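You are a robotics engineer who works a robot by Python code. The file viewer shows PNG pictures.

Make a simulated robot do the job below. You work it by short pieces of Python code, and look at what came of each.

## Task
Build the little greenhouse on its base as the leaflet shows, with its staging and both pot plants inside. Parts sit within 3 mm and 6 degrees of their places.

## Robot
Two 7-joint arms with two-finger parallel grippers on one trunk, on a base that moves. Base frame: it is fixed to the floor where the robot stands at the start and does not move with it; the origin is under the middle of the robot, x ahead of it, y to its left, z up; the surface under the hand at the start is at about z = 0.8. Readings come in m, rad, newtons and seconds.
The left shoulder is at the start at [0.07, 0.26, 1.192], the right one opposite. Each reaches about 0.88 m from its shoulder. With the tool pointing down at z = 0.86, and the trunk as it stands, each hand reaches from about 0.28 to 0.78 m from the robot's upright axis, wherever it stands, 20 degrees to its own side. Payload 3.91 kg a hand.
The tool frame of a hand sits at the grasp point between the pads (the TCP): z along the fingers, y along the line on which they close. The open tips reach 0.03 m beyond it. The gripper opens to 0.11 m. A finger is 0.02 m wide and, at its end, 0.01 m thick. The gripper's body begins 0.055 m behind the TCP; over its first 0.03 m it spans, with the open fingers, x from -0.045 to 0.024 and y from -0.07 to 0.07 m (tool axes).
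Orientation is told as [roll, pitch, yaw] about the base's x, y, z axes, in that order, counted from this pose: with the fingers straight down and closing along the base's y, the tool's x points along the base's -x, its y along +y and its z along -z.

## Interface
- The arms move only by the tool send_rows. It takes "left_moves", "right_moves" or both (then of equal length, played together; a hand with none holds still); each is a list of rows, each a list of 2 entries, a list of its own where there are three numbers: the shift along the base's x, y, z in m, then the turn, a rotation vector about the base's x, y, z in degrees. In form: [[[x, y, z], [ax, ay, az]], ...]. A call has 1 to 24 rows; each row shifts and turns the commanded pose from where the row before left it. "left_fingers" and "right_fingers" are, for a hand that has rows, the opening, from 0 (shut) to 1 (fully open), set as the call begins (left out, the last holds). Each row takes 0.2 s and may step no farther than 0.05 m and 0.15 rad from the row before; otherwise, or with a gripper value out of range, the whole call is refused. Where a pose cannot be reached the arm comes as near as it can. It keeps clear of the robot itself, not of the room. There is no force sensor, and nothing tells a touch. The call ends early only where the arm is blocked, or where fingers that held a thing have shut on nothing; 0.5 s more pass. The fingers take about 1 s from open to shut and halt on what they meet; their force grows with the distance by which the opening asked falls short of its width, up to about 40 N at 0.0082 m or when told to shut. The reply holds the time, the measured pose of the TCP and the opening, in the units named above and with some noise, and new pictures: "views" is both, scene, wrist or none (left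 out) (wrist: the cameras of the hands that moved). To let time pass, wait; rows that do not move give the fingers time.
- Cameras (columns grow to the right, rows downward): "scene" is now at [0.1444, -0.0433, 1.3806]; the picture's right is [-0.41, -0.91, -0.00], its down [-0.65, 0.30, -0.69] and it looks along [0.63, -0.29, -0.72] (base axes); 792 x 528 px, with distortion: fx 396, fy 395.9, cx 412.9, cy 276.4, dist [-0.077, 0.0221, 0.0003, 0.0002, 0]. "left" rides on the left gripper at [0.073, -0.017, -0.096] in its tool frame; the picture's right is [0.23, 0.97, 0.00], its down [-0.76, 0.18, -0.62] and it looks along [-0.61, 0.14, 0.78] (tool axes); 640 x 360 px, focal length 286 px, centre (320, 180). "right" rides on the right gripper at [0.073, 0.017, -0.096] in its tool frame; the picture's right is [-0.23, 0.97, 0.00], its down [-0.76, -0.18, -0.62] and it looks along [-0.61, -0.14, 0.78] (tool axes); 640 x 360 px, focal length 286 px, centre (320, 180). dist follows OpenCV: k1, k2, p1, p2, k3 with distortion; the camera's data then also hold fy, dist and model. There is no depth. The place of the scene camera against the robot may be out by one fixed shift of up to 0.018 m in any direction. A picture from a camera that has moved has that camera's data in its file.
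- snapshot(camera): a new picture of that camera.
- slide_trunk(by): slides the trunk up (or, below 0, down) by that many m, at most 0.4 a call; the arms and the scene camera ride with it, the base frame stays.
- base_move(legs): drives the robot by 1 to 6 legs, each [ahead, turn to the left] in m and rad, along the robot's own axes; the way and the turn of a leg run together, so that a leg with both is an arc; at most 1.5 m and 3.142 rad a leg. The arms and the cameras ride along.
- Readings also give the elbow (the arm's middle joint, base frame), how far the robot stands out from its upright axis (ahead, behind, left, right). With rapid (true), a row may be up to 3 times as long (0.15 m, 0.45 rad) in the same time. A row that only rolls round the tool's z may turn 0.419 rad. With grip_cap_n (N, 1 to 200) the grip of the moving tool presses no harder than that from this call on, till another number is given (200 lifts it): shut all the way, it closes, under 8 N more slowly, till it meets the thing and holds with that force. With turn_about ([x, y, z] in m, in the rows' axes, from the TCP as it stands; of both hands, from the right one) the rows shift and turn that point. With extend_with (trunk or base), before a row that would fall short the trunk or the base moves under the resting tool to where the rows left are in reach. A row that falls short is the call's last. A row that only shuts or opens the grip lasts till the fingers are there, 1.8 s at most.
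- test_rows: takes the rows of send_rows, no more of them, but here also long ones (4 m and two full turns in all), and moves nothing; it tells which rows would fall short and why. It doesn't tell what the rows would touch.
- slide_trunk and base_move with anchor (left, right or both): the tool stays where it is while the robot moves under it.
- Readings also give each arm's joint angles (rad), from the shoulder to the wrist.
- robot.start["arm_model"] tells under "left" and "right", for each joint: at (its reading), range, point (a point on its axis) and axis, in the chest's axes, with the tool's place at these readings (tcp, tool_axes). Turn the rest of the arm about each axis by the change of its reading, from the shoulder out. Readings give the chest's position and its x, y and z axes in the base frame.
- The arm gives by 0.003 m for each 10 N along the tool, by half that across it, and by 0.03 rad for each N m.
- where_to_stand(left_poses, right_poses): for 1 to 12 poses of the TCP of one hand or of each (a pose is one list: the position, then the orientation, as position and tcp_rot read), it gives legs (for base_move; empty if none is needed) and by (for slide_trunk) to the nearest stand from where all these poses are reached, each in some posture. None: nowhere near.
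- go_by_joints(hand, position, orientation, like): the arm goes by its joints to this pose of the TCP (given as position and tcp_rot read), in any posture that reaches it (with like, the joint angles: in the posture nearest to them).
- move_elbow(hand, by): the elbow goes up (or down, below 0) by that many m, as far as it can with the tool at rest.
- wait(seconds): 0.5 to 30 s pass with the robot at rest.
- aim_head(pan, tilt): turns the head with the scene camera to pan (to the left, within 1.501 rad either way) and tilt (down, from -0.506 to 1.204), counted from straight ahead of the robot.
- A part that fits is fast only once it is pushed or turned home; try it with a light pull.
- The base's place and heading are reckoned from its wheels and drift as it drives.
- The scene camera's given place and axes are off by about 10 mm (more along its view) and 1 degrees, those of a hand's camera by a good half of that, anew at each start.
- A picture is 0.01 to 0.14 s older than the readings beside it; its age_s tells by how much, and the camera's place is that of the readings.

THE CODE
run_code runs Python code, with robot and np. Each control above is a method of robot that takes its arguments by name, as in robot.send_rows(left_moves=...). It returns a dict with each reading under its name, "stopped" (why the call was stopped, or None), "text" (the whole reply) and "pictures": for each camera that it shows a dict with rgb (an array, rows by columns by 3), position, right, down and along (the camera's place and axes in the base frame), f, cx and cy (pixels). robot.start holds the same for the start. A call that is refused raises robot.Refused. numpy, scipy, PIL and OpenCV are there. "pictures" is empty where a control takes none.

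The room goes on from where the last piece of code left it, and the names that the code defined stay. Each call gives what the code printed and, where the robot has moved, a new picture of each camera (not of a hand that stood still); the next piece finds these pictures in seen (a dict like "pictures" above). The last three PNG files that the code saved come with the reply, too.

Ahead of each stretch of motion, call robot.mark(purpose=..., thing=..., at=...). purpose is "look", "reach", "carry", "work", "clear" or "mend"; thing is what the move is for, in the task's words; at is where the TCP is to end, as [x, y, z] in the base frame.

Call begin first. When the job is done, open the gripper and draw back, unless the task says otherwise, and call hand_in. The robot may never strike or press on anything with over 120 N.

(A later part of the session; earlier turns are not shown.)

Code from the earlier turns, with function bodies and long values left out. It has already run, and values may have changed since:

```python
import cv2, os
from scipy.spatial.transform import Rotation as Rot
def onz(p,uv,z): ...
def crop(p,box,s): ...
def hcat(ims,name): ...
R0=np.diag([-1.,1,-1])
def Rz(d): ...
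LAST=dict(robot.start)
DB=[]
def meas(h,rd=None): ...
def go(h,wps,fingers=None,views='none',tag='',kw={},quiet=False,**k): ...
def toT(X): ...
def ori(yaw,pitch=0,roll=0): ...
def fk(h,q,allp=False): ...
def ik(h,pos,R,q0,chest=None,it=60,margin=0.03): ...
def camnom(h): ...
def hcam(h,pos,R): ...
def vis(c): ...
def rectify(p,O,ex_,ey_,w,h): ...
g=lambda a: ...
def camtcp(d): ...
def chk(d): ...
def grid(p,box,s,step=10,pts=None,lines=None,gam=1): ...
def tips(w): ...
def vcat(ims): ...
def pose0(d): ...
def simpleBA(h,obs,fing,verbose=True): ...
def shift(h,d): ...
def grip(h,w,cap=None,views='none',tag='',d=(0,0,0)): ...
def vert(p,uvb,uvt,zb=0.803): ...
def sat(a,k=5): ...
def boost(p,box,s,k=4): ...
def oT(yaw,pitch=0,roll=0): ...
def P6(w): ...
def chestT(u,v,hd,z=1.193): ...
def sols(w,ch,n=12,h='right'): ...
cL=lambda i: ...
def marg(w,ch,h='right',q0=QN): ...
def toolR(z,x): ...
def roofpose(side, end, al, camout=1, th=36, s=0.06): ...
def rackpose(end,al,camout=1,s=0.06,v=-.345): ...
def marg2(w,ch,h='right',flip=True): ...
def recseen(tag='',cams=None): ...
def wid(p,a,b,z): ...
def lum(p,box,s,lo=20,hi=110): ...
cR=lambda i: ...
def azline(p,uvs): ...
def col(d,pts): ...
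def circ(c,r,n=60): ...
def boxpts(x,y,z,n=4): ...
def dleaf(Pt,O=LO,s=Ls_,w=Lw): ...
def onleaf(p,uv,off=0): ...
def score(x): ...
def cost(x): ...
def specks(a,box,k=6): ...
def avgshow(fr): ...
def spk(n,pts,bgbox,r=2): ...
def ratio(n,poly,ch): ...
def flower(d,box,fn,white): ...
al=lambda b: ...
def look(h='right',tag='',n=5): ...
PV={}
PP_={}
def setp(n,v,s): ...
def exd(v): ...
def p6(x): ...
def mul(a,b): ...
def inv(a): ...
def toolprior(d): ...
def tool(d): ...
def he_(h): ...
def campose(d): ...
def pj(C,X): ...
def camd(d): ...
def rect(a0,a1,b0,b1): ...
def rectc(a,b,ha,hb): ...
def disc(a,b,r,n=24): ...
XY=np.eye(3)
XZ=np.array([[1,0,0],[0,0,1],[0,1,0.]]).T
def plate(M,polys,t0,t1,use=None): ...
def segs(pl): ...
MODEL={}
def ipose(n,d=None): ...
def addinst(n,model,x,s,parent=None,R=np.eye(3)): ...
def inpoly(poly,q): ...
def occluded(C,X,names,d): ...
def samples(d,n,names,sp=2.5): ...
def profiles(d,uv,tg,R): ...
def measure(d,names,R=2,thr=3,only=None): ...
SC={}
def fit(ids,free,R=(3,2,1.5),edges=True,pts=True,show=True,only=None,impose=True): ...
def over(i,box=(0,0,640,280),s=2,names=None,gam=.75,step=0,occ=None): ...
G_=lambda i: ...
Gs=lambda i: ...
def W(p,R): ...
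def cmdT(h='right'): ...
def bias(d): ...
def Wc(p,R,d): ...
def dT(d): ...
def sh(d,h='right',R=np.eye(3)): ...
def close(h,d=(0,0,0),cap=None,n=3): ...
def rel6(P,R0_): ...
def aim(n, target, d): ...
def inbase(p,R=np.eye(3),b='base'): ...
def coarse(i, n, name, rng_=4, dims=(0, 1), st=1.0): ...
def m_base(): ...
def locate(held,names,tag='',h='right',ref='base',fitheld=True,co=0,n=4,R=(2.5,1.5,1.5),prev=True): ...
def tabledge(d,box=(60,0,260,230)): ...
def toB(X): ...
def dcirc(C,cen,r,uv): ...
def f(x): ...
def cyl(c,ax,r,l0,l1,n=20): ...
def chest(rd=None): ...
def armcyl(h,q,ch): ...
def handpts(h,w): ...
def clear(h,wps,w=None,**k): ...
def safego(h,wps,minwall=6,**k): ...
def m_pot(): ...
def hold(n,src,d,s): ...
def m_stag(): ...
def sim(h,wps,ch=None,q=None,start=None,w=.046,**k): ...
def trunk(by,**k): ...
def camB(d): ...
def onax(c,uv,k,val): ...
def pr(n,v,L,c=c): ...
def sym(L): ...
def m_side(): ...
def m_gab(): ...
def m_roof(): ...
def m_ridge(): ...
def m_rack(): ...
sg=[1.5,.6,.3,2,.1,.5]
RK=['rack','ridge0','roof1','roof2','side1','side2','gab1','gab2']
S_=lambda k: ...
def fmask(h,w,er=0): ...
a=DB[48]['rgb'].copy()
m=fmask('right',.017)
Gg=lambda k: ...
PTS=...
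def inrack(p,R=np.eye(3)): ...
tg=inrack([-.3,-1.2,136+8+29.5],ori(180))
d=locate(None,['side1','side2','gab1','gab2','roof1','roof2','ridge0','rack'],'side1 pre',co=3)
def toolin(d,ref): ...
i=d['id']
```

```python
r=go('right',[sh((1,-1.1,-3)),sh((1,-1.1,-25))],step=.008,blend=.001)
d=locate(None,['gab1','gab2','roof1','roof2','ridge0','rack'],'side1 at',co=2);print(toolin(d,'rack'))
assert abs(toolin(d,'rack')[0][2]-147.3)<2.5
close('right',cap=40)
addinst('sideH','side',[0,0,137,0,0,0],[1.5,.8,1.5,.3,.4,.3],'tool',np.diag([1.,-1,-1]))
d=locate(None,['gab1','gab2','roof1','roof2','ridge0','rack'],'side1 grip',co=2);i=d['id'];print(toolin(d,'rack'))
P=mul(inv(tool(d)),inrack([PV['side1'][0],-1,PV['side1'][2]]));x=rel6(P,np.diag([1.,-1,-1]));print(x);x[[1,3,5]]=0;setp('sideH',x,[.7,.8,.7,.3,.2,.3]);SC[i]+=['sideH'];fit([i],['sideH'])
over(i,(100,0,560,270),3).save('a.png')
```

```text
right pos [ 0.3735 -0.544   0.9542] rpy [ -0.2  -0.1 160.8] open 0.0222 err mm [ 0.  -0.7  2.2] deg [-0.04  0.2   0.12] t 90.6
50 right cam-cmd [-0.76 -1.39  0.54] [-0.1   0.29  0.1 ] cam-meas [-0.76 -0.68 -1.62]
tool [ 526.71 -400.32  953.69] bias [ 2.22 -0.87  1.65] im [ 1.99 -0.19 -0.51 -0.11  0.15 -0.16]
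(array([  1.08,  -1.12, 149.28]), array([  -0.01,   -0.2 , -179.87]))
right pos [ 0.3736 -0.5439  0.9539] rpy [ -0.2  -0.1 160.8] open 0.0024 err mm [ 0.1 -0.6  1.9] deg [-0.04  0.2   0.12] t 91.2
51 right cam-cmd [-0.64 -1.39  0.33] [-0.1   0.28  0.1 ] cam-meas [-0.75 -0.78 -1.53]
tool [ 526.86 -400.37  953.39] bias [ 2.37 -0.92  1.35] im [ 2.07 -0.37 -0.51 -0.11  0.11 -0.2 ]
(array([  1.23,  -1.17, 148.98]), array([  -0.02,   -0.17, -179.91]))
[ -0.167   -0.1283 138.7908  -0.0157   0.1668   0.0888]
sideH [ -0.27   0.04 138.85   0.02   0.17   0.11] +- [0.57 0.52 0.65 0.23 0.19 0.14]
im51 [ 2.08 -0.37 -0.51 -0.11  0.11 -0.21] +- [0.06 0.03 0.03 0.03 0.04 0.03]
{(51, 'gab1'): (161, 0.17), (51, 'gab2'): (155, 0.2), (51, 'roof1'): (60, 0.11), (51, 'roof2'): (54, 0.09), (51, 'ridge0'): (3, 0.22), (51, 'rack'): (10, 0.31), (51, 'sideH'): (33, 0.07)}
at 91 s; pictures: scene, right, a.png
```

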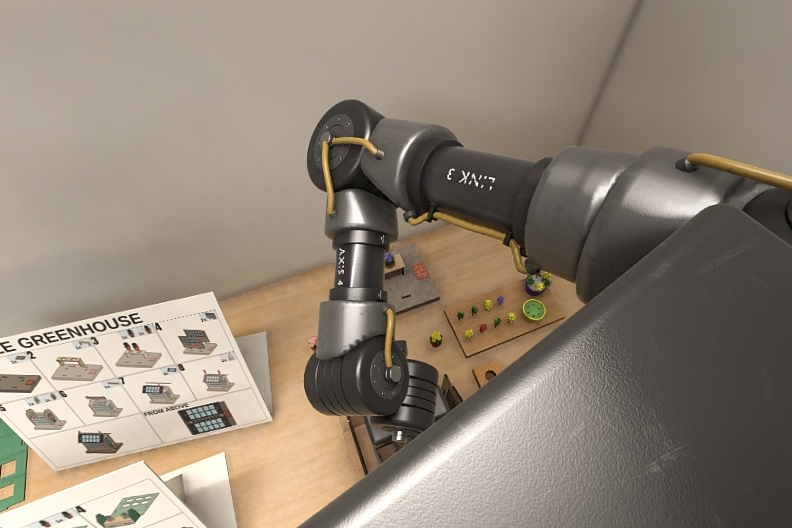

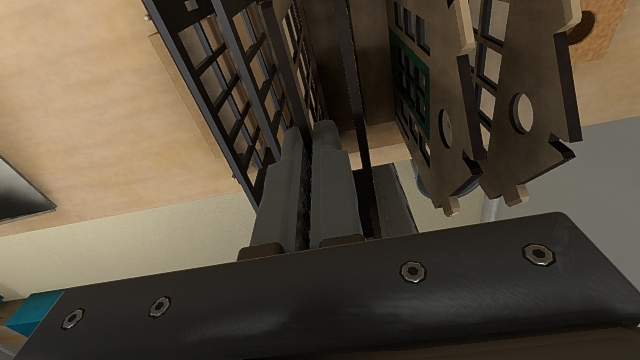

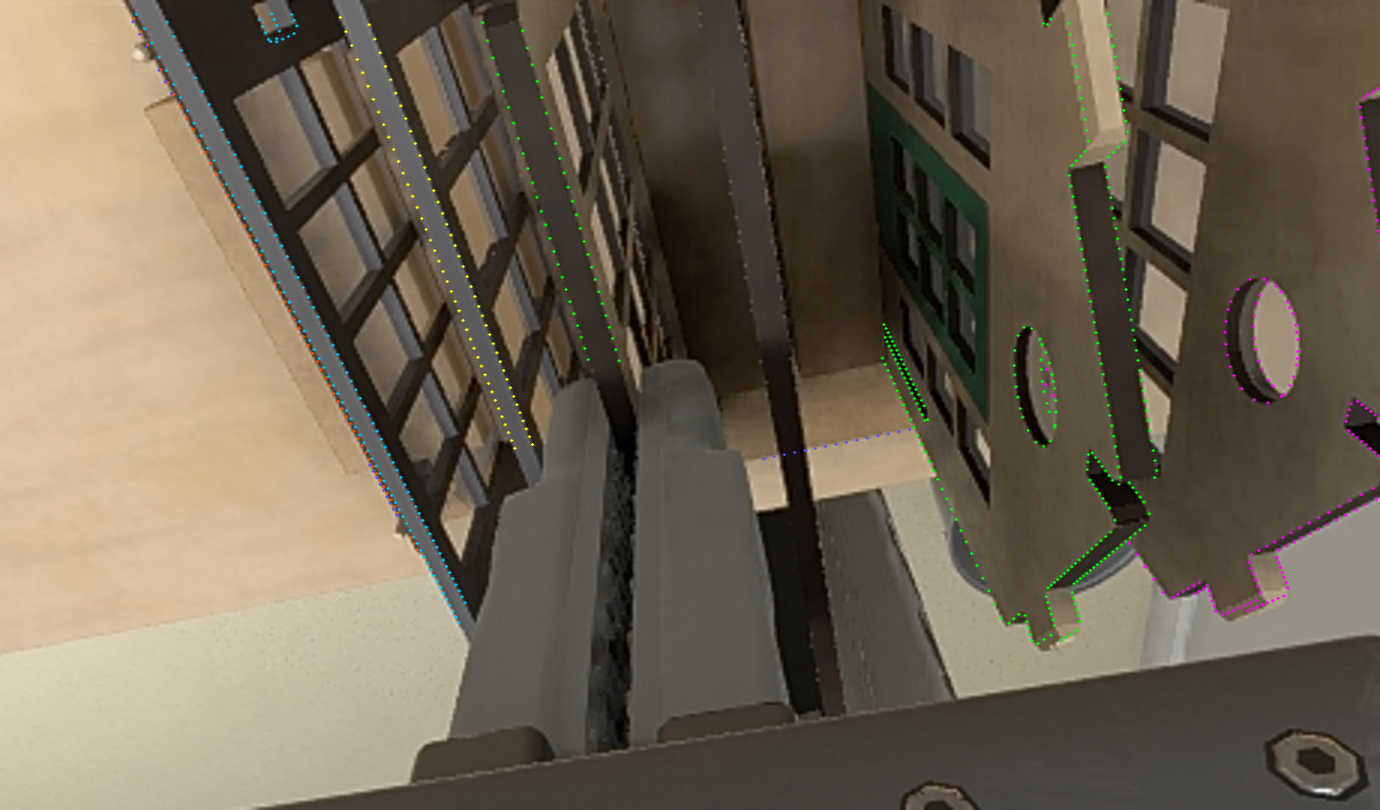

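```python
fit([19,20,27,48,49,51],RK+['gside','ggab','groof','sideH'],R=(2.5,2,1.5))
RSd=Rz(-90)   # panel x -> -v for hand yaw 90
print(rel6(mul(inv(ipose('base')),ipose('sideH',DB[51])),np.eye(3)))
w=aim('sideH',inbase([45.5,0,10+8],RSd),DB[30])
robot.mark(purpose='carry',thing='side wall',at=aim('sideH',inbase([48,0,0],RSd),DB[30])[0].tolist())
wp=[sh((3,0,28)),sh((115,0,108)),(w[0]+dT([-4,0,92]),w[1]),w]
r=safego('right',wp,blend=[.012,.05,.02],step=.035)
d=locate('sideH',['base','stag','red','purple'],'side1 pre-place',co=4)
def rep(d,held,R_,ref='base'):
    x=rel6(mul(inv(ipose(ref)),ipose(held,d)),R_);print('->',held,'in',ref,x.round(2));return x
rep(d,'sideH',RSd)
over(d['id'],(180,0,520,220),4).save('a.png')
```

```text
rack [ 525.61 -399.36  804.43   -0.      0.02   -1.3 ] +- [0.1  0.24 0.27 0.05 0.04 0.06]
ridge0 [-0.4  92.38 -0.1   0.05  0.03  0.06] +- [0.12 0.2  0.21 0.29 0.09 0.09]
roof1 [-0.47 61.2  43.31 -0.03  0.02  0.05] +- [0.2  0.17 0.22 0.11 0.07 0.07]
roof2 [-0.28 30.24 43.52 -0.07 -0.01 -0.01] +- [0.21 0.16 0.27 0.09 0.07 0.07]
side1 [ 0.05 -1.06 10.57  3.    0.06 -0.21] +- [0.28 0.23 0.56 0.12 0.09 0.09]
side2 [  0.25 -31.38  10.71  -3.16   0.04  -0.14] +- [0.32 0.3  0.55 0.13 0.09 0.12]
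gab1 [  0.15 -62.46   0.03  -0.01  -0.    -0.  ] +- [0.24 0.21 0.22 0.08 0.08 0.08]
gab2 [  0.27 -93.39   0.    -0.03  -0.05   0.  ] +- [0.24 0.26 0.22 0.11 0.07 0.09]
gside [ 77.36 126.96  65.23   2.01  60.77   9.     1.36] +- [0.19 0.57 0.16 0.09 0.88 1.5  0.37]
ggab [ 60.77 120.45  35.06  48.83   8.03   6.01   2.26 151.2   60.55 131.46   8.99] +- [0.12 0.33 0.09 0.11 0.07 0.06 0.04 0.33 0.62 0.32 0.04]
groof [82.15 42.88  2.61  8.42 -0.04] +- [0.16 0.17 0.04 0.1  0.12]
sideH [ -0.33   0.05 138.86   0.02   0.18   0.12] +- [0.59 0.52 0.65 0.23 0.19 0.14]
im19 [ 5.21  3.21 -1.53  0.05  0.01 -0.05] +- [1.11 0.83 0.66 0.1  0.11 0.13]
im20 [ 4.6  -2.33 -1.85  0.03 -0.02  0.03] +- [0.98 0.86 0.59 0.1  0.1  0.09]
im27 [-0.17  0.24  0.35  0.01  0.04 -0.01] +- [0.03 0.06 0.08 0.04 0.03 0.02]
im48 [-0.33  0.14  0.13 -0.05 -0.22  0.1 ] +- [0.33 0.31 0.34 0.06 0.07 0.06]
im49 [ 1.19 -0.32  0.41 -0.05  0.07 -0.05] +- [0.2  0.22 0.25 0.05 0.06 0.06]
im51 [ 1.75 -0.59 -0.3  -0.1   0.07 -0.09] +- [0.19 0.21 0.24 0.05 0.06 0.06]
{(19, 'rack'): (29, 0.16), (19, 'roof1'): (1, 1.33), (19, 'side1'): (3, 0.08), (19, 'side2'): (10, 0.15), (19, 'gab1'): (29, 0.09), (19, 'gab2'): (56, 0.15), (20, 'rack'): (49, 0.36), (20, 'ridge0'): (33, 0.19), (20, 'roof1'): (51, 0.19), (20, 'roof2'): (38, 0.21), (20, 'side1'): (48, 0.28), (20, 'side2'): (36, 0.13), (20, 'gab1'): (56, 0.16), (20, 'gab2'): (53, 0.17), (27, 'base'): (212, 0.06), (27, 'stag0'): (239, 0.24), (27, 'rack'): (72, 0.06), (27, 'ridge0'): (49, 0.14), (27, 'roof1'): (129, 0.05), (27, 'roof2'): (117, 0.09), (48, 'rack'): (53, 0.12), (48, 'ridge0'): (37, 0.11), (48, 'roof1'): (37, 0.19), (48, 'roof2'): (71, 0.26), (48, 'side1'): (95, 0.15), (48, 'side2'): (74, 0.1), (48, 'gab1'): (124, 0.16), (48, 'gab2'): (118, 0.16), (49, 'side1'): (44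, 0.25), (49, 'side2'): (35, 0.09), (49, 'gab1'): (142, 0.11), (49, 'gab2'): (127, 0.14), (49, 'roof1'): (35, 0.05), (49, 'roof2'): (75, 0.11), (49, 'ridge0'): (37, 0.05), (49, 'rack'): (17, 0.28), (51, 'gab1'): (173, 0.12), (51, 'gab2'): (157, 0.13), (51, 'roof1'): (60, 0.05), (51, 'roof2'): (55, 0.1), (51, 'ridge0'): (4, 0.16), (51, 'rack'): (10, 0.07), (51, 'sideH'): (33, 0.08)}
[-323.1591   64.5126   -5.514     0.0808   -0.0013    0.402 ]
clear: wall 14 (end 14) leaflet 199 rightwall 269 table 120 ikerr 0.0 q [ 1.47  0.45 -2.09  1.43 -1.   -0.02  1.26]
20 every row is in reach
right pos [ 0.6996 -0.732   0.9782] rpy [-0.6 -0.5 70.5] open 0.0023 err mm [ 2.9 -2.5  0.7] deg [ 0.05 -0.43  0.44] t 95.7
q [1.47, 0.449, -2.082, 1.424, -0.998, -0.017, 1.246] chest z 1.4207
52 right cam-cmd [ 3.1  -1.53 -0.21] [ 0.11 -0.31  0.38] cam-meas [ 0.2   0.96 -0.88]
tool [ 892.8  -475.85  977.8 ] bias [ 3.1  -0.44  0.27] im [-0.43  1.02 -0.4  -0.02  0.03 -0.02]
held [ -0.62  -0.16 139.08   0.09   0.18   0.09] in base [ 47.16   1.65  18.27   0.55   0.36 -89.83]
-> sideH in base [47.16  1.65 18.27  0.36 -0.55  0.17]
at 96 s; pictures: scene, right, a.png
```

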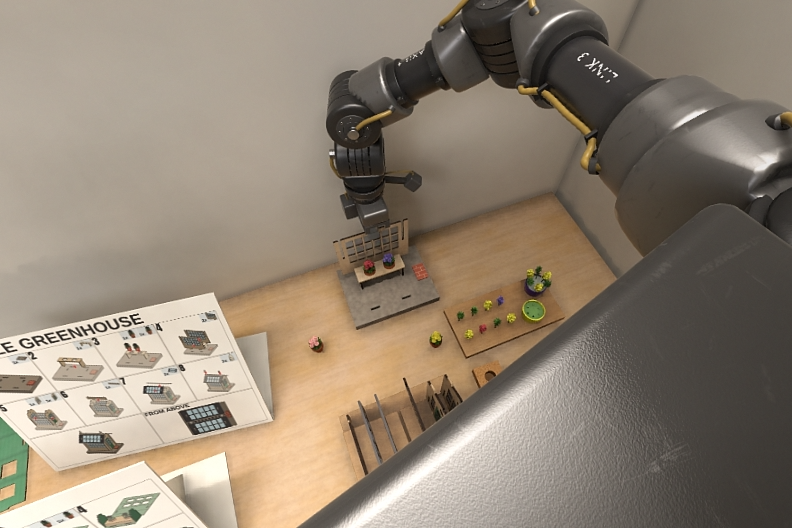

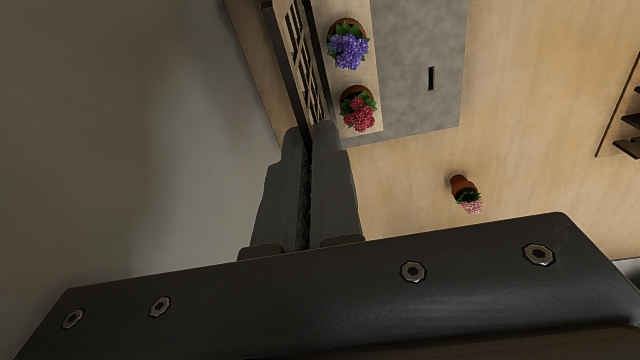

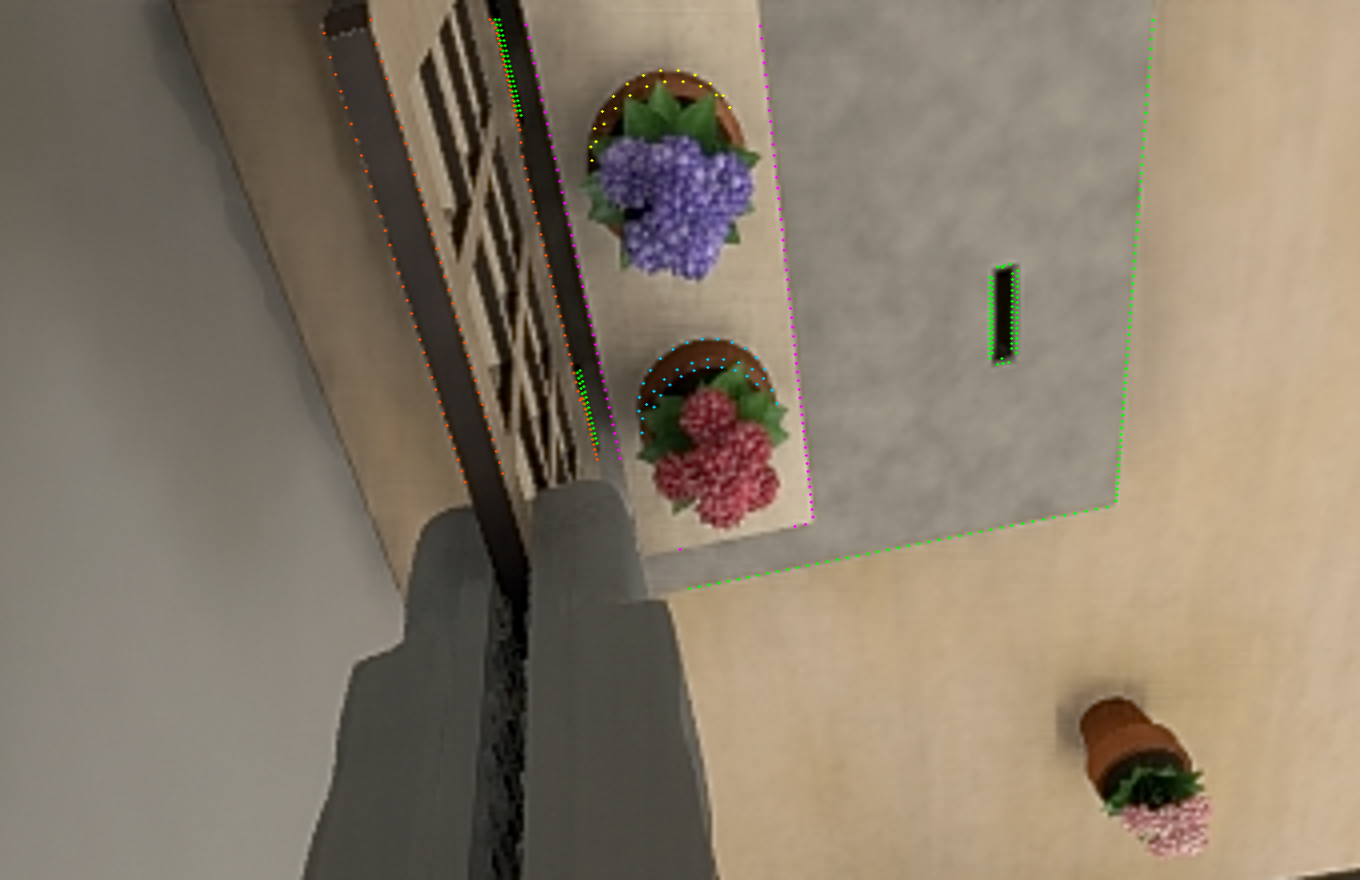

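```python
hcat([over(52,(255,0,320,45),11,gam=.5),grid(DB[52],(255,0,320,45),11,5,gam=.5)],'a.png')
hcat([over(52,(305,80,345,125),14,gam=.5),grid(DB[52],(305,80,345,125),14,5,gam=.5)],'b.png')
hcat([over(48,(360,115,400,150),16,gam=.6),over(48,(318,210,345,238),16,gam=.6)],'c.png')
d=DB[52];I=mul(inv(ipose('sideH',d)),campose(d));cS=dict(position=I[0],right=I[1][:,0],down=I[1][:,1],along=I[1][:,2],f=286.1,cx=320.,cy=180.);print(I[0],onz(cS,(266.3,7.2),S_(1)),onz(cS,(266,2),S_(1)-3))
```

```text
[ 71.5893 -19.2272 233.7814] [ 62.3158   0.0156 126.964 ] [ 63.4687   0.1459 123.964 ]
at 96 s; pictures: a.png, b.png, c.png
```

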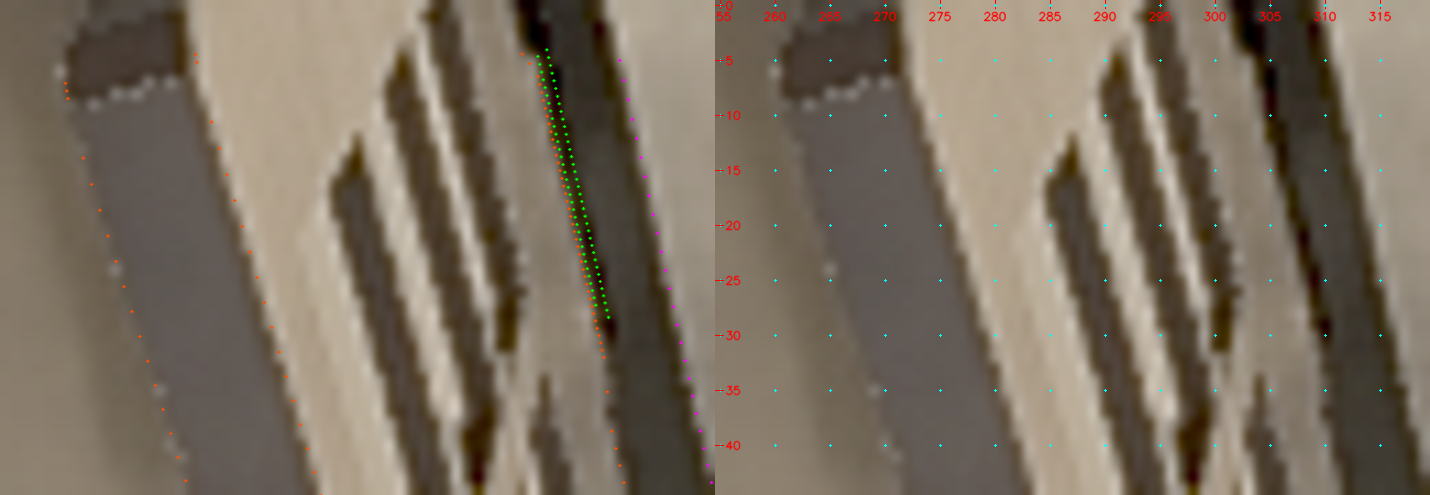

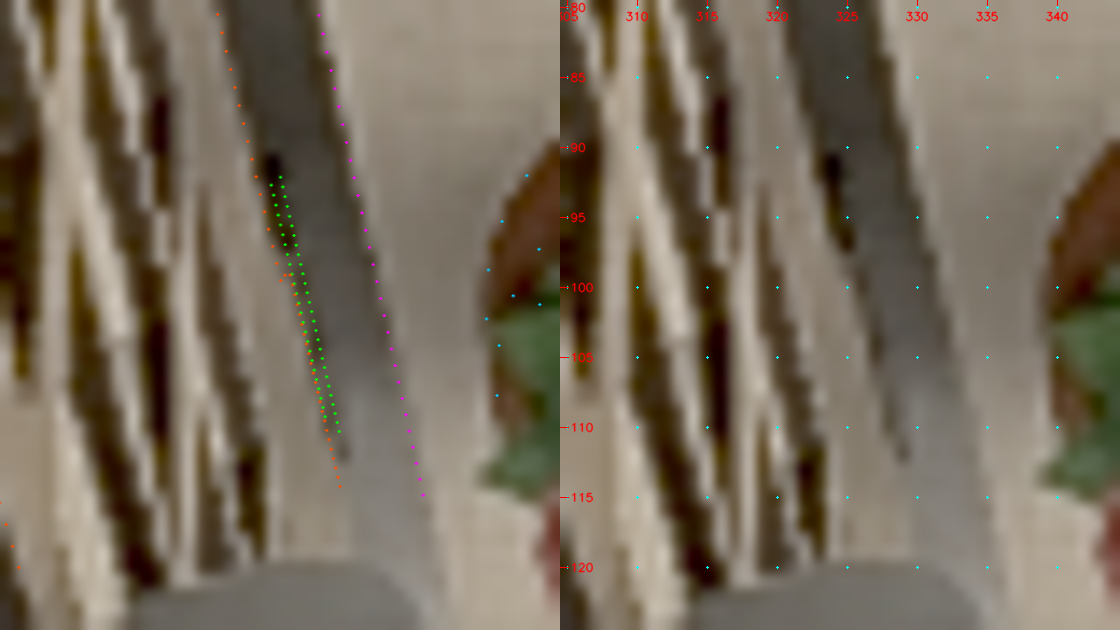

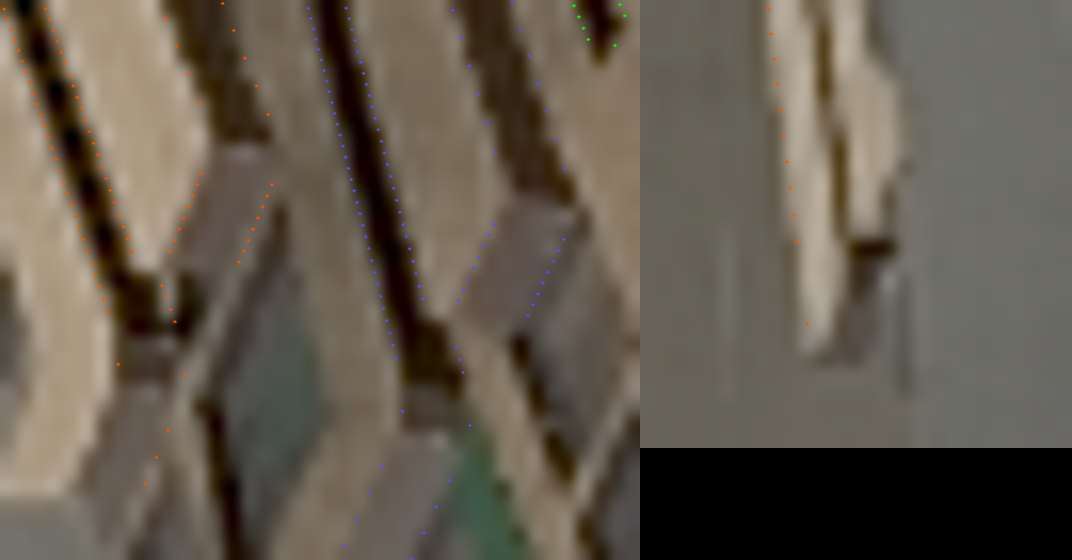

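```python
PV['gside'][5]=10.3;PV['sideH'][0]=-.3;PP_['sideH']=(PV['sideH'].copy(),np.array([.1,.5,.3,.3,.05,.3]))
r=go('right',[aim('sideH',inbase([48,0,11.3],RSd),DB[52])],step=.004)
HB=['base','stag','red','purple']
d=locate('sideH',HB,'side1 mouth',co=2);x=rep(d,'sideH',RSd);i=d['id']
hcat([grid(d,(290,0,325,45),12,5,gam=.5),grid(d,(310,80,345,125),12,5,gam=.5),over(i,(415,55,470,135),7)],'a.png')
```

```text
right pos [ 0.7019 -0.7318  0.9703] rpy [ 0.2 -0.2 69.8] open 0.0023 err mm [ 3.3 -1.1 -0.3] deg [ 0.18 -0.26 -0.01] t 96.5
53 right cam-cmd [ 3.4  -2.15  0.03] [ 0.13 -0.3   0.03] cam-meas [ 0.08 -1.03  0.31]
tool [ 895.26 -475.89  971.27] bias [3.42 0.04 0.7 ] im [-0.09  0.07  0.97 -0.08  0.06 -0.02]
held [ -0.3   -0.18 139.13   0.09   0.18   0.09] in base [ 47.98   0.47  11.68  -0.14  -0.01 -90.4 ]
-> sideH in base [47.98  0.47 11.68 -0.01  0.14 -0.4 ]
at 96 s; pictures: scene, right, a.png
```

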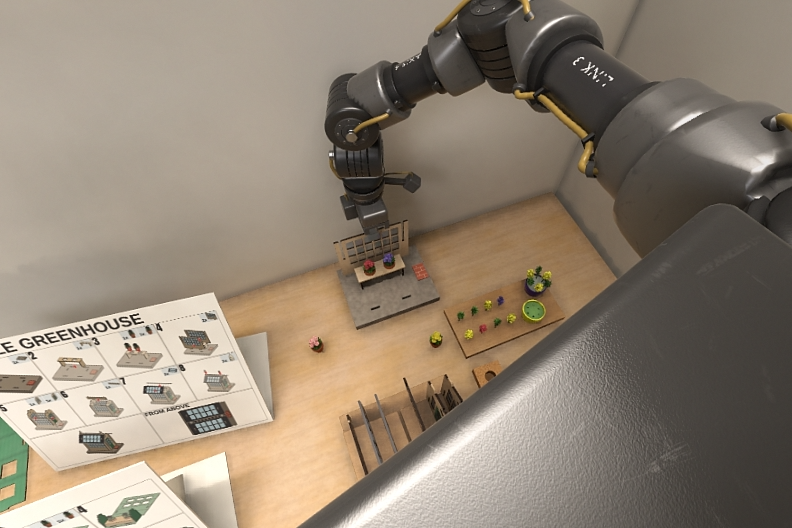

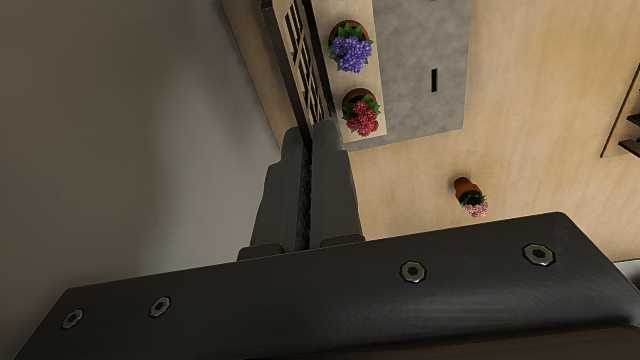

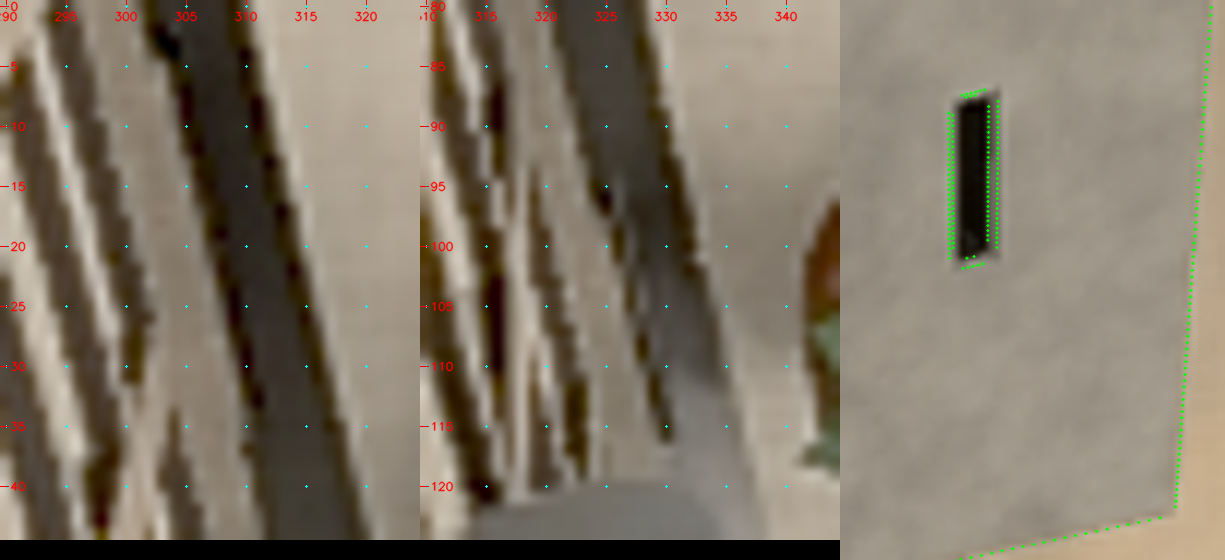

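```python
robot.mark(purpose='work',thing='side wall',at=sh((0,-.3,-12))[0].tolist())
r=go('right',[sh((0,-.3,-1),R=Rz(.25)),sh((0,-.3,-7),R=Rz(.25))],step=.003,blend=.0005)
d=locate('sideH',HB,'side1 part',co=1.5);x=rep(d,'sideH',RSd)
assert x[2]<7
def presspull(held,names,R_,down,ref='base',axis=(0,0,1),over_=4.5,pull=1.7,h='right',co=1.5):
    ax=np.array(axis,float)
    go(h,[sh(-ax*(down+over_),h)],step=.003,quiet=True);d=locate(held,names,'press',h,ref,co=co);a=rep(d,held,R_,ref);p0=meas(h)[0]
    go(h,[sh(ax*(over_+pull),h)],step=.003,quiet=True);d=locate(held,names,'pull',h,ref,prev=False,co=co);b=rep(d,held,R_,ref);print('moved under pull',((b-a)[:3]).round(2),(toT(meas(h)[0]-p0)*1000).round(2),'opening',LAST[h+'_opening']);return d
d=presspull('sideH',HB,RSd,x[2])
over(d['id'],(180,0,520,220),3).save('a.png')
```

```text
right pos [ 0.6999 -0.732   0.9639] rpy [-0.1 -0.3 70.1] open 0.0023 err mm [ 1.4 -1.   0.3] deg [ 0.16 -0.5  -0.03] t 97.6
54 right cam-cmd [ 1.08 -2.33  0.57] [ 0.19 -0.54 -0.02] cam-meas [-0.33 -1.29  0.25]
tool [ 893.88 -476.55  963.89] bias [ 2.03 -0.32  0.32] im [ 0.36  0.22 -0.01 -0.01  0.09 -0.09]
held [ -0.3   -0.58 139.13   0.28   0.18   0.03] in base [ 47.46   0.16   4.3    0.24   0.15 -90.19]
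-> sideH in base [47.46  0.16  4.3   0.15 -0.24 -0.19]
55 right cam-cmd [ 1.63 -0.47  1.31] [-0.06 -0.43 -0.05] cam-meas [ 1.42  0.67 -3.01]
tool [ 893.01 -476.22  957.76] bias [1.16 0.01 2.99] im [ 0.6   1.02 -1.34 -0.12 -0.13 -0.01]
held [ -0.3   -0.16 139.09   0.09   0.18   0.05] in base [ 46.68  -0.31  -1.78   0.26  -0.17 -90.12]
-> sideH in base [46.68 -0.31 -1.78 -0.17 -0.26 -0.12]
56 right cam-cmd [ 2.   -1.26 -0.77] [ 0.04 -0.29 -0.13] cam-meas [ 0.39 -0.52 -1.69]
tool [ 893.93 -475.96  961.13] bias [2.08 0.27 0.16] im [ 0.32  0.47 -0.77 -0.07  0.1   0.2 ]
held [ -0.3   -0.93 139.07   0.44   0.18   0.11] in base [ 47.4    0.     1.6    0.21  -0.16 -90.13]
-> sideH in base [47.4   0.    1.6  -0.16 -0.21 -0.13]
moved under pull [0.72 0.31 3.38] [1.21 0.82 2.8 ] opening 0.0024
at 100 s; pictures: scene, right, a.png
```

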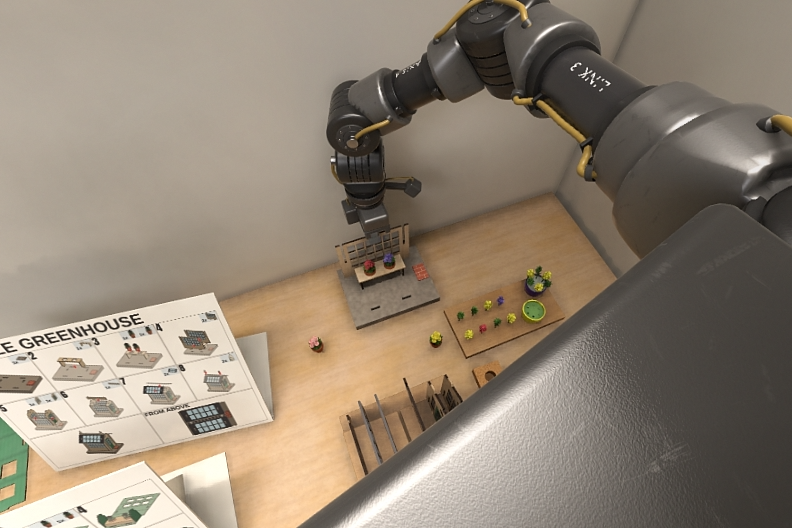

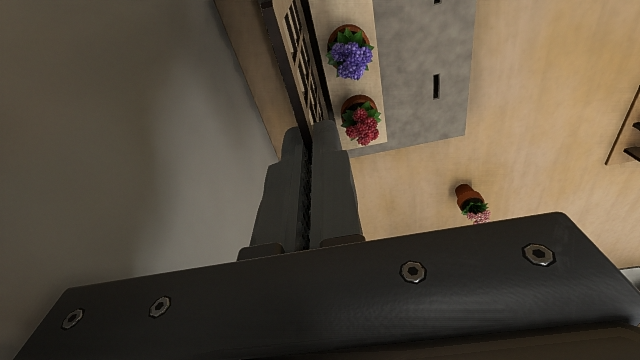

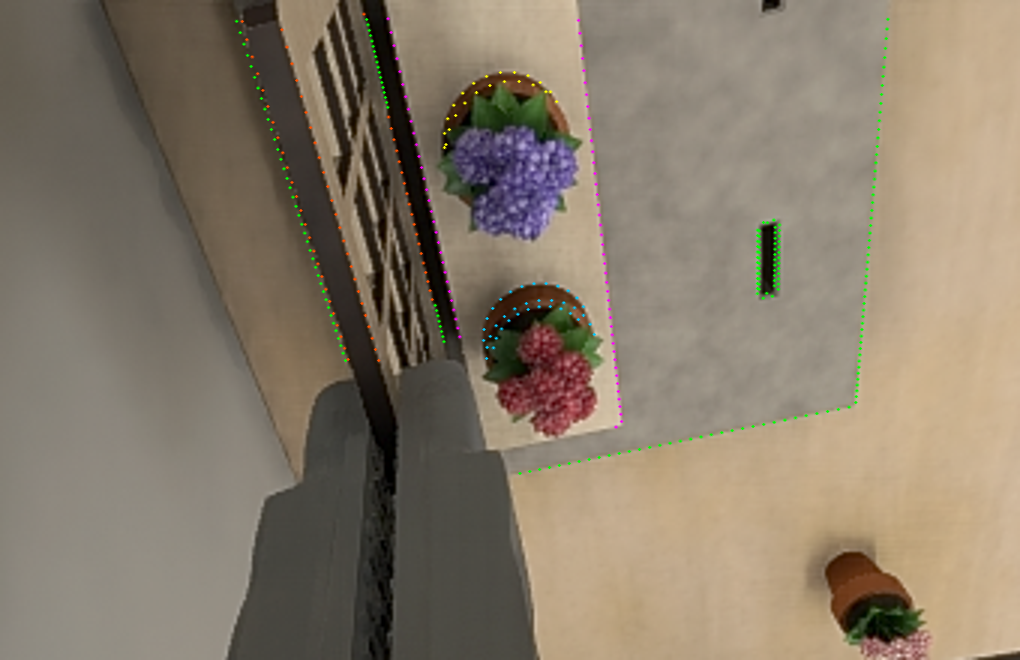

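```python
robot.mark(purpose='work',thing='side wall',at=sh((0,0,-3))[0].tolist())
PV['sideH'][:]=[-.3,-.16,139.1,.09,.18,.07]
go('right',[sh((.3,0,13.5))],step=.005)
d=locate('sideH',HB,'side1 up',co=1.5,fitheld=False);x=rep(d,'sideH',RSd)
e=np.array([48-x[0],-x[1],0])*.8
go('right',[sh(e+[0,0,-1]),sh(e+[0,0,-x[2]+6])],step=.004,blend=.0005)
d=locate('sideH',HB,'side1 part',co=1.5,fitheld=False);x=rep(d,'sideH',RSd)
assert x[2]<8
go('right',[sh((0,0,-x[2]-5.5))],step=.004)
d=locate('sideH',HB,'side1 press1',co=1.5,fitheld=False,prev=False);x=rep(d,'sideH',RSd)
go('right',[sh((0,0,-3.5))],step=.003)
d=locate('sideH',HB,'side1 press2',co=1.5,fitheld=False,prev=False);x=rep(d,'sideH',RSd)
hcat([over(d['id'],(250,0,480,160),4),grid(d,(290,0,345,125),6,gam=.5),grid(DB[53],(255,0,285,30),6,gam=.5),grid(d,(255,0,285,30),6,gam=.5)],'a.png')
```

```text
right pos [ 0.6978 -0.7315  0.9749] rpy [ 0.5 -0.1 70.1] open 0.0023 err mm [-1.  -0.4  0.4] deg [ 0.12  0.06 -0.03] t 100.8
57 right cam-cmd [-0.63 -0.98 -0.88] [ 0.18  0.22 -0.05] cam-meas [ 0.34 -0.53 -1.3 ]
tool [ 892.62 -476.    975.02] bias [0.47 0.23 0.54] im [ 1.25  0.96  0.12 -0.11 -0.15  0.1 ]
held [ -0.3   -0.16 139.1    0.09   0.18   0.07] in base [ 44.87  -0.16  15.46  -0.32  -0.19 -90.06]
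-> sideH in base [44.87 -0.16 15.46 -0.19  0.32 -0.06]
right pos [ 0.7009 -0.7316  0.9664] rpy [ 0.5 -0.1 70.1] open 0.0023 err mm [-0.3  0.1  1.4] deg [ 0.12  0.06 -0.03] t 101.9
58 right cam-cmd [ 1.6  -0.47 -0.55] [ 0.11  0.16 -0.11] cam-meas [ 1.89 -0.58 -1.94]
tool [ 895.93 -475.66  965.19] bias [1.28 0.44 0.17] im [ 1.59  0.43 -1.21 -0.05  0.04  0.09]
held [ -0.3   -0.16 139.1    0.09   0.18   0.07] in base [ 47.79   0.38   5.63  -0.48  -0.15 -90.1 ]
-> sideH in base [47.79  0.38  5.63 -0.15  0.48 -0.1 ]
right pos [ 0.7006 -0.7319  0.957 ] rpy [ 0.3 -0.1 70.1] open 0.0023 err mm [-0.6 -0.2  3.1] deg [ 0.12 -0.12 -0.03] t 103.0
59 right cam-cmd [-0.98 -0.95  2.5 ] [ 0.08 -0.06 -0.15] cam-meas [-0.38 -0.76 -0.61]
tool [ 895.48 -476.34  957.78] bias [ 0.83 -0.24  3.89] im [ 1.33  0.13  0.78 -0.08 -0.07  0.14]
held [ -0.3   -0.16 139.1    0.09   0.18   0.07] in base [ 48.1   -0.26  -1.78  -0.17  -0.13 -90.07]
-> sideH in base [48.1  -0.26 -1.78 -0.13  0.17 -0.07]
right pos [ 0.7006 -0.7318  0.957 ] rpy [ 0.3 -0.1 70.1] open 0.0023 err mm [-0.6 -0.1  6.6] deg [ 0.12 -0.12 -0.03] t 103.6
60 right cam-cmd [-0.93 -0.97  6.  ] [ 0.07 -0.08 -0.16] cam-meas [-0.34 -0.89 -0.61]
tool [ 895.52 -476.33  957.66] bias [ 0.87 -0.23  7.27] im [ 1.4   0.04  0.66 -0.06 -0.05  0.14]
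held [ -0.3   -0.16 139.1    0.09   0.18   0.07] in base [ 48.13  -0.22  -1.9   -0.18  -0.12 -90.07]
-> sideH in base [48.13 -0.22 -1.9  -0.12  0.18 -0.07]
at 104 s; pictures: scene, right, a.png
```

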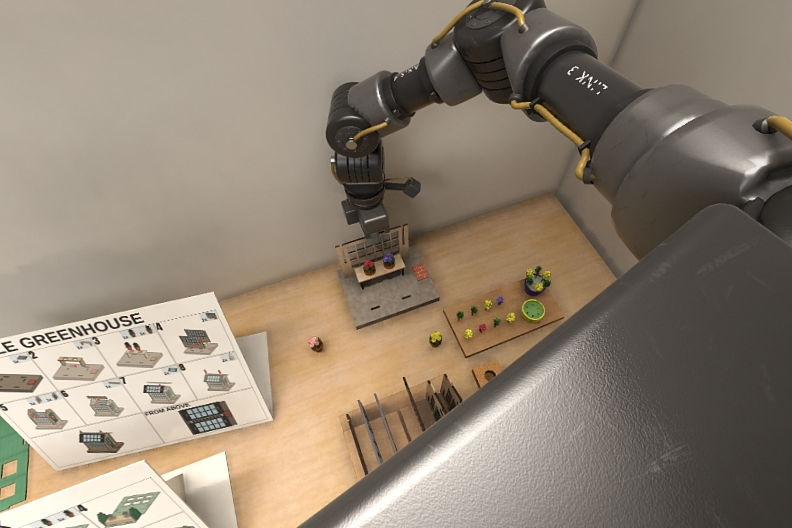

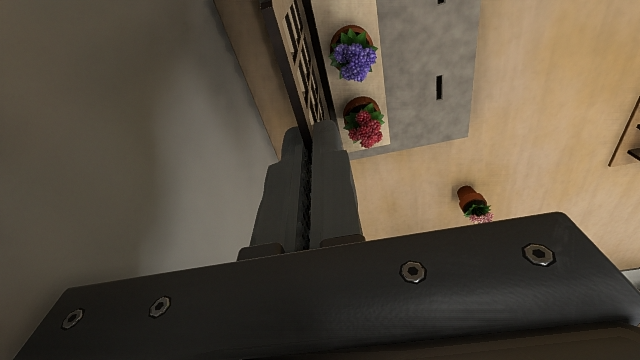

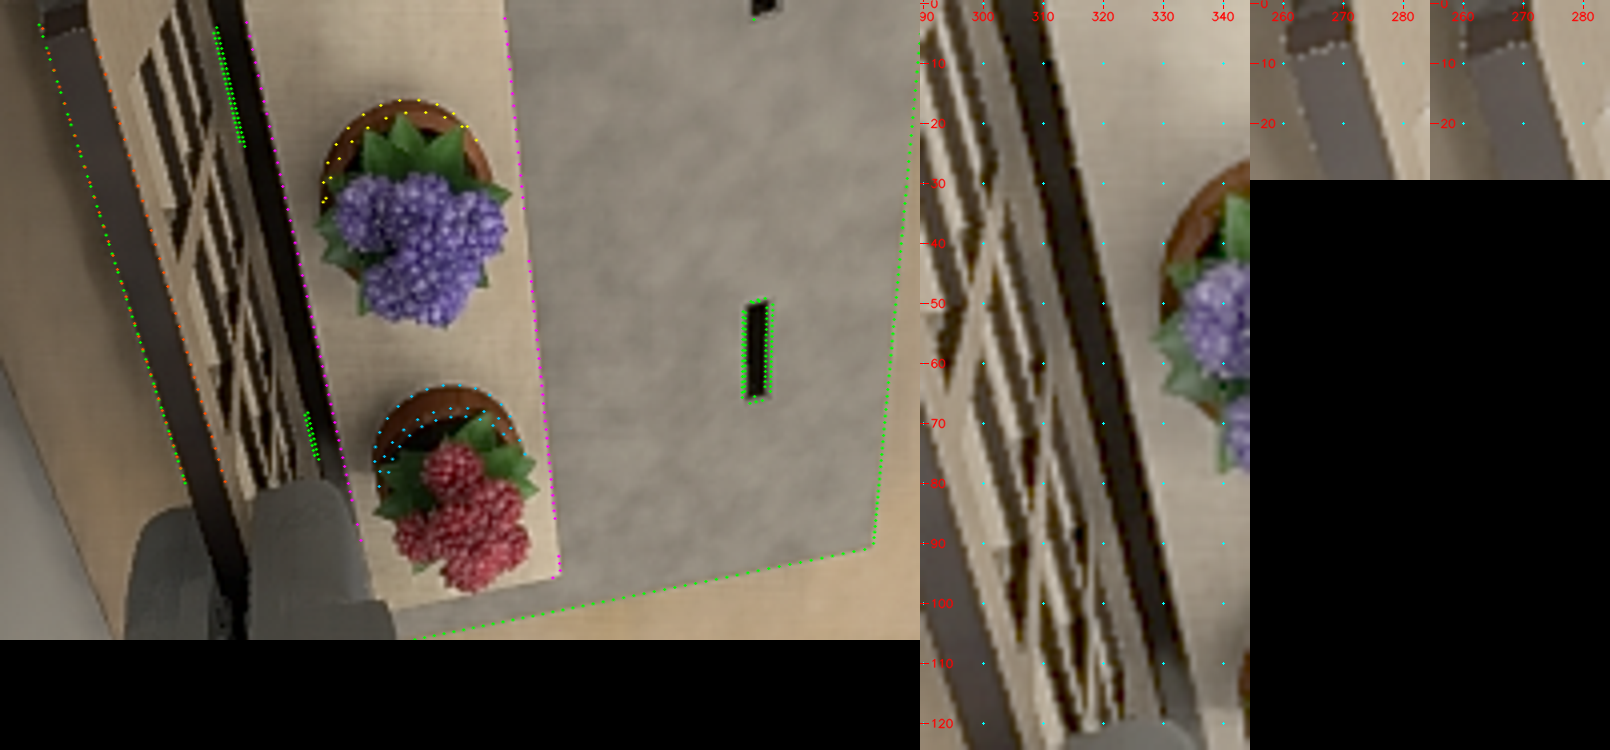

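```python
go('right',[sh((0,0,8.2))],step=.004)
d=locate('sideH',HB,'side1 pull',co=1.5,fitheld=False,prev=False);x=rep(d,'sideH',RSd)
```

```text
right pos [ 0.701  -0.7319  0.9571] rpy [ 0.5  0.  70. ] open 0.0023 err mm [-0.2 -0.2 -1.5] deg [ 0.07  0.08 -0.09] t 104.5
61 right cam-cmd [ 0.01 -1.53 -1.75] [ 0.11  0.06 -0.05] cam-meas [ 0.2  -1.35 -0.27]
tool [ 895.85 -476.26  957.85] bias [ 1.2  -0.16 -0.74] im [ 1.32  0.08  0.75 -0.03 -0.06  0.11]
held [ -0.3   -0.16 139.1    0.09   0.18   0.07] in base [ 48.1   -0.2   -1.71  -0.32  -0.14 -90.07]
-> sideH in base [48.1  -0.2  -1.71 -0.14  0.32 -0.07]
at 105 s; pictures: scene
```

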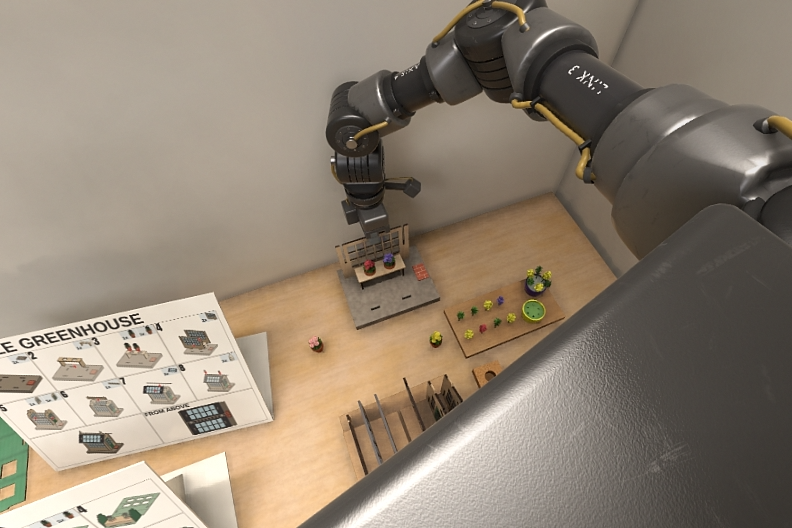

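```python
robot.mark(purpose='clear',thing='side wall',at=sh((0,0,35))[0].tolist())
grip('right',.02)
setp('gside',[77.3,125.3,65.1,2.15,60,12,.9],[.3,.5,.2,.1,1,.3,.1])
def m_side():
    hl,H,sx,sw,sd,tb,c=PV['gside']
    return [plate(XZ,[sym([(26,0),(26,-tb),(46,-tb),(46,0),(hl,0),(hl,H),(sx+sw+c,H),(sx+sw,H-2.5),(sx+sw,sd),(sx-sw,sd),(sx-sw,H-2.5),(sx-sw-c,H)])],-2,2)]
MODEL['side']=m_side
for n in['side1','side2']:PV[n][2]=12;PP_[n][0][2]=12;PP_[n][1][2]=.3
addinst('sideF','side',[48,0,0,0,0,0],[.15,.2,.1,.05,1,.15],'base',RSd)
d=locate(None,HB,'side1 released',co=1.5);i=d['id'];SC[i]+=['sideF'];fit([i],['sideF'])
over(i,(180,0,520,220),3).save('a.png')
```

```text
right pos [ 0.7017 -0.7313  0.9589] rpy [ 0.5  0.  70. ] open 0.02 err mm [0.5 0.4 0.3] deg [ 0.07  0.08 -0.09] t 105.3
62 right cam-cmd [ 0.87 -0.77 -0.79] [ 0.09  0.09 -0.06] cam-meas [ 0.36 -1.18 -1.11]
tool [ 896.04 -476.04  959.6 ] bias [1.38 0.06 1.02] im [ 1.03 -0.49  0.7  -0.06 -0.06  0.1 ]
sideF [47.87  0.   -0.02  0.   -0.28  0.  ] +- [0.1  0.2  0.1  0.05 0.07 0.07]
im62 [ 1.01 -0.49  0.82 -0.07 -0.08  0.11] +- [0.13 0.15 0.2  0.07 0.06 0.05]
{(62, 'base'): (94, 0.12), (62, 'stag'): (44, 0.09), (62, 'red'): (28, 0.28), (62, 'purple'): (16, 0.44), (62, 'sideF'): (82, 0.1)}
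at 105 s; pictures: scene, right, a.png
```

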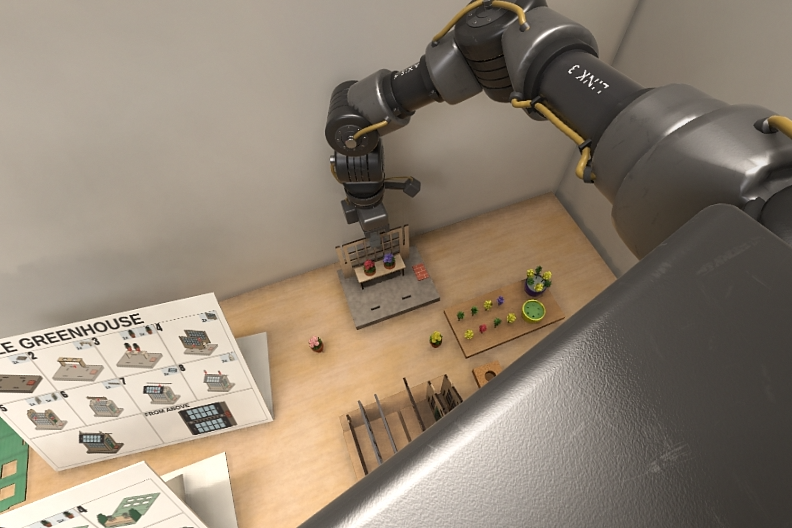

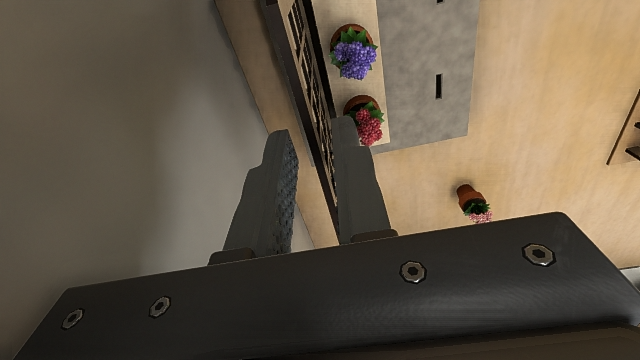

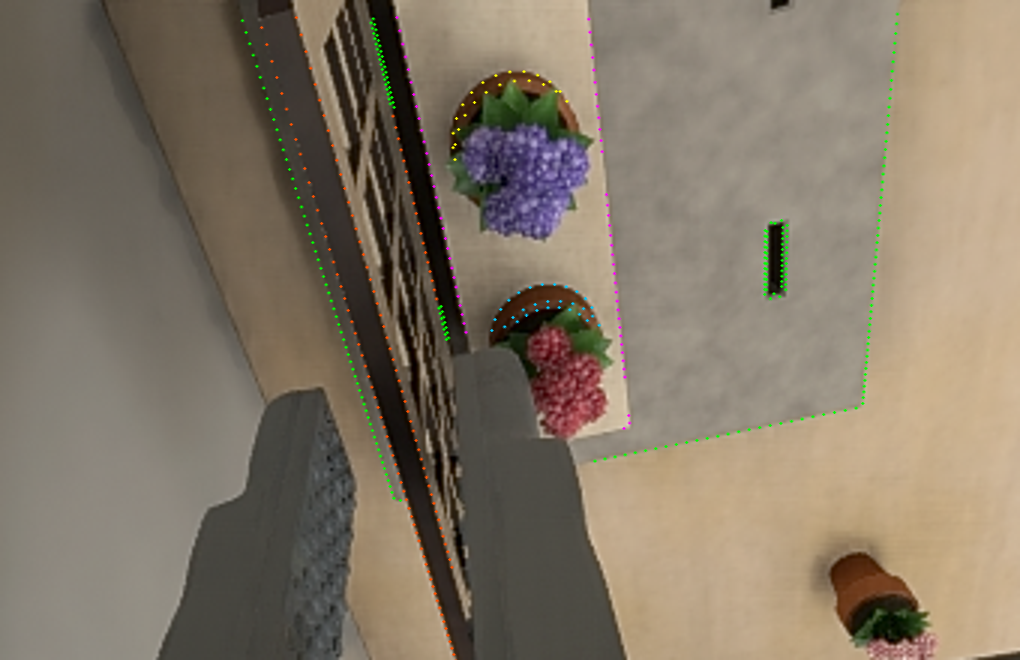

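```python
tg=inrack([.3,-26,137.3+8+29.5],ori(180))
robot.mark(purpose='reach',thing='side wall',at=Wc(tg[0]-[0,0,26],tg[1],DB[49])[0].tolist())
r=safego('right',[sh((-2,0,45)),Wc(tg[0]+[110,8,45],ori(165),DB[49]),Wc(tg[0]+[8,2,22],tg[1],DB[49]),Wc(*tg,DB[49])],blend=[.018,.05,.02])
d=locate(None,['gab1','gab2','side2','roof1','roof2','ridge0','rack'],'side2 pre',co=3);i=d['id']
fit([i],['side2']);print(toolin(d,'rack'))
print('top in tool',mul(inv(tool(d)),mul(ipose('side2'),(np.array([0,0,S_(1)]),np.eye(3))))[0])
over(i,(100,0,560,270),3).save('a.png')
```

```text
clear: wall 7 (end 153) leaflet 201 rightwall 279 table 126 ikerr 0.1 q [ 1.3  -0.13 -2.3   2.4  -1.28 -0.69  1.19]
16 every row is in reach
right pos [ 0.3639 -0.5657  0.98  ] rpy [ -0.3   0.1 160.5] open 0.02 err mm [-1.1  1.4  0.7] deg [ 0.17  0.07 -0.04] t 109.3
q [1.318, -0.14, -2.316, 2.409, -1.257, -0.695, 1.21] chest z 1.4181
63 right cam-cmd [-2.59 -0.5  -0.14] [ 0.21  0.01 -0.04] cam-meas [-1.5  -1.9  -0.88]
tool [ 524.29 -425.38  979.67] bias [ 0.43 -0.64  0.4 ] im [ 1.9  -1.64 -0.33  0.05  0.01 -0.01]
side2 [  0.37 -30.99  11.98  -3.18   0.    -0.  ] +- [1.08 0.12 0.3  0.07 0.1  0.06]
im63 [ 2.12 -1.47 -0.13 -0.05  0.05 -0.03] +- [0.09 0.04 0.06 0.03 0.05 0.03]
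{(63, 'gab1'): (114, 0.21), (63, 'gab2'): (152, 0.11), (63, 'side2'): (90, 0.06), (63, 'roof1'): (96, 0.06), (63, 'roof2'): (61, 0.13), (63, 'rack'): (5, 0.5)}
(array([ -0.57, -25.88, 175.43]), array([  -0.32,    0.1 , -179.98]))
top in tool [ 0.8731 -1.6261 38.3545]
at 109 s; pictures: scene, right, a.png
```

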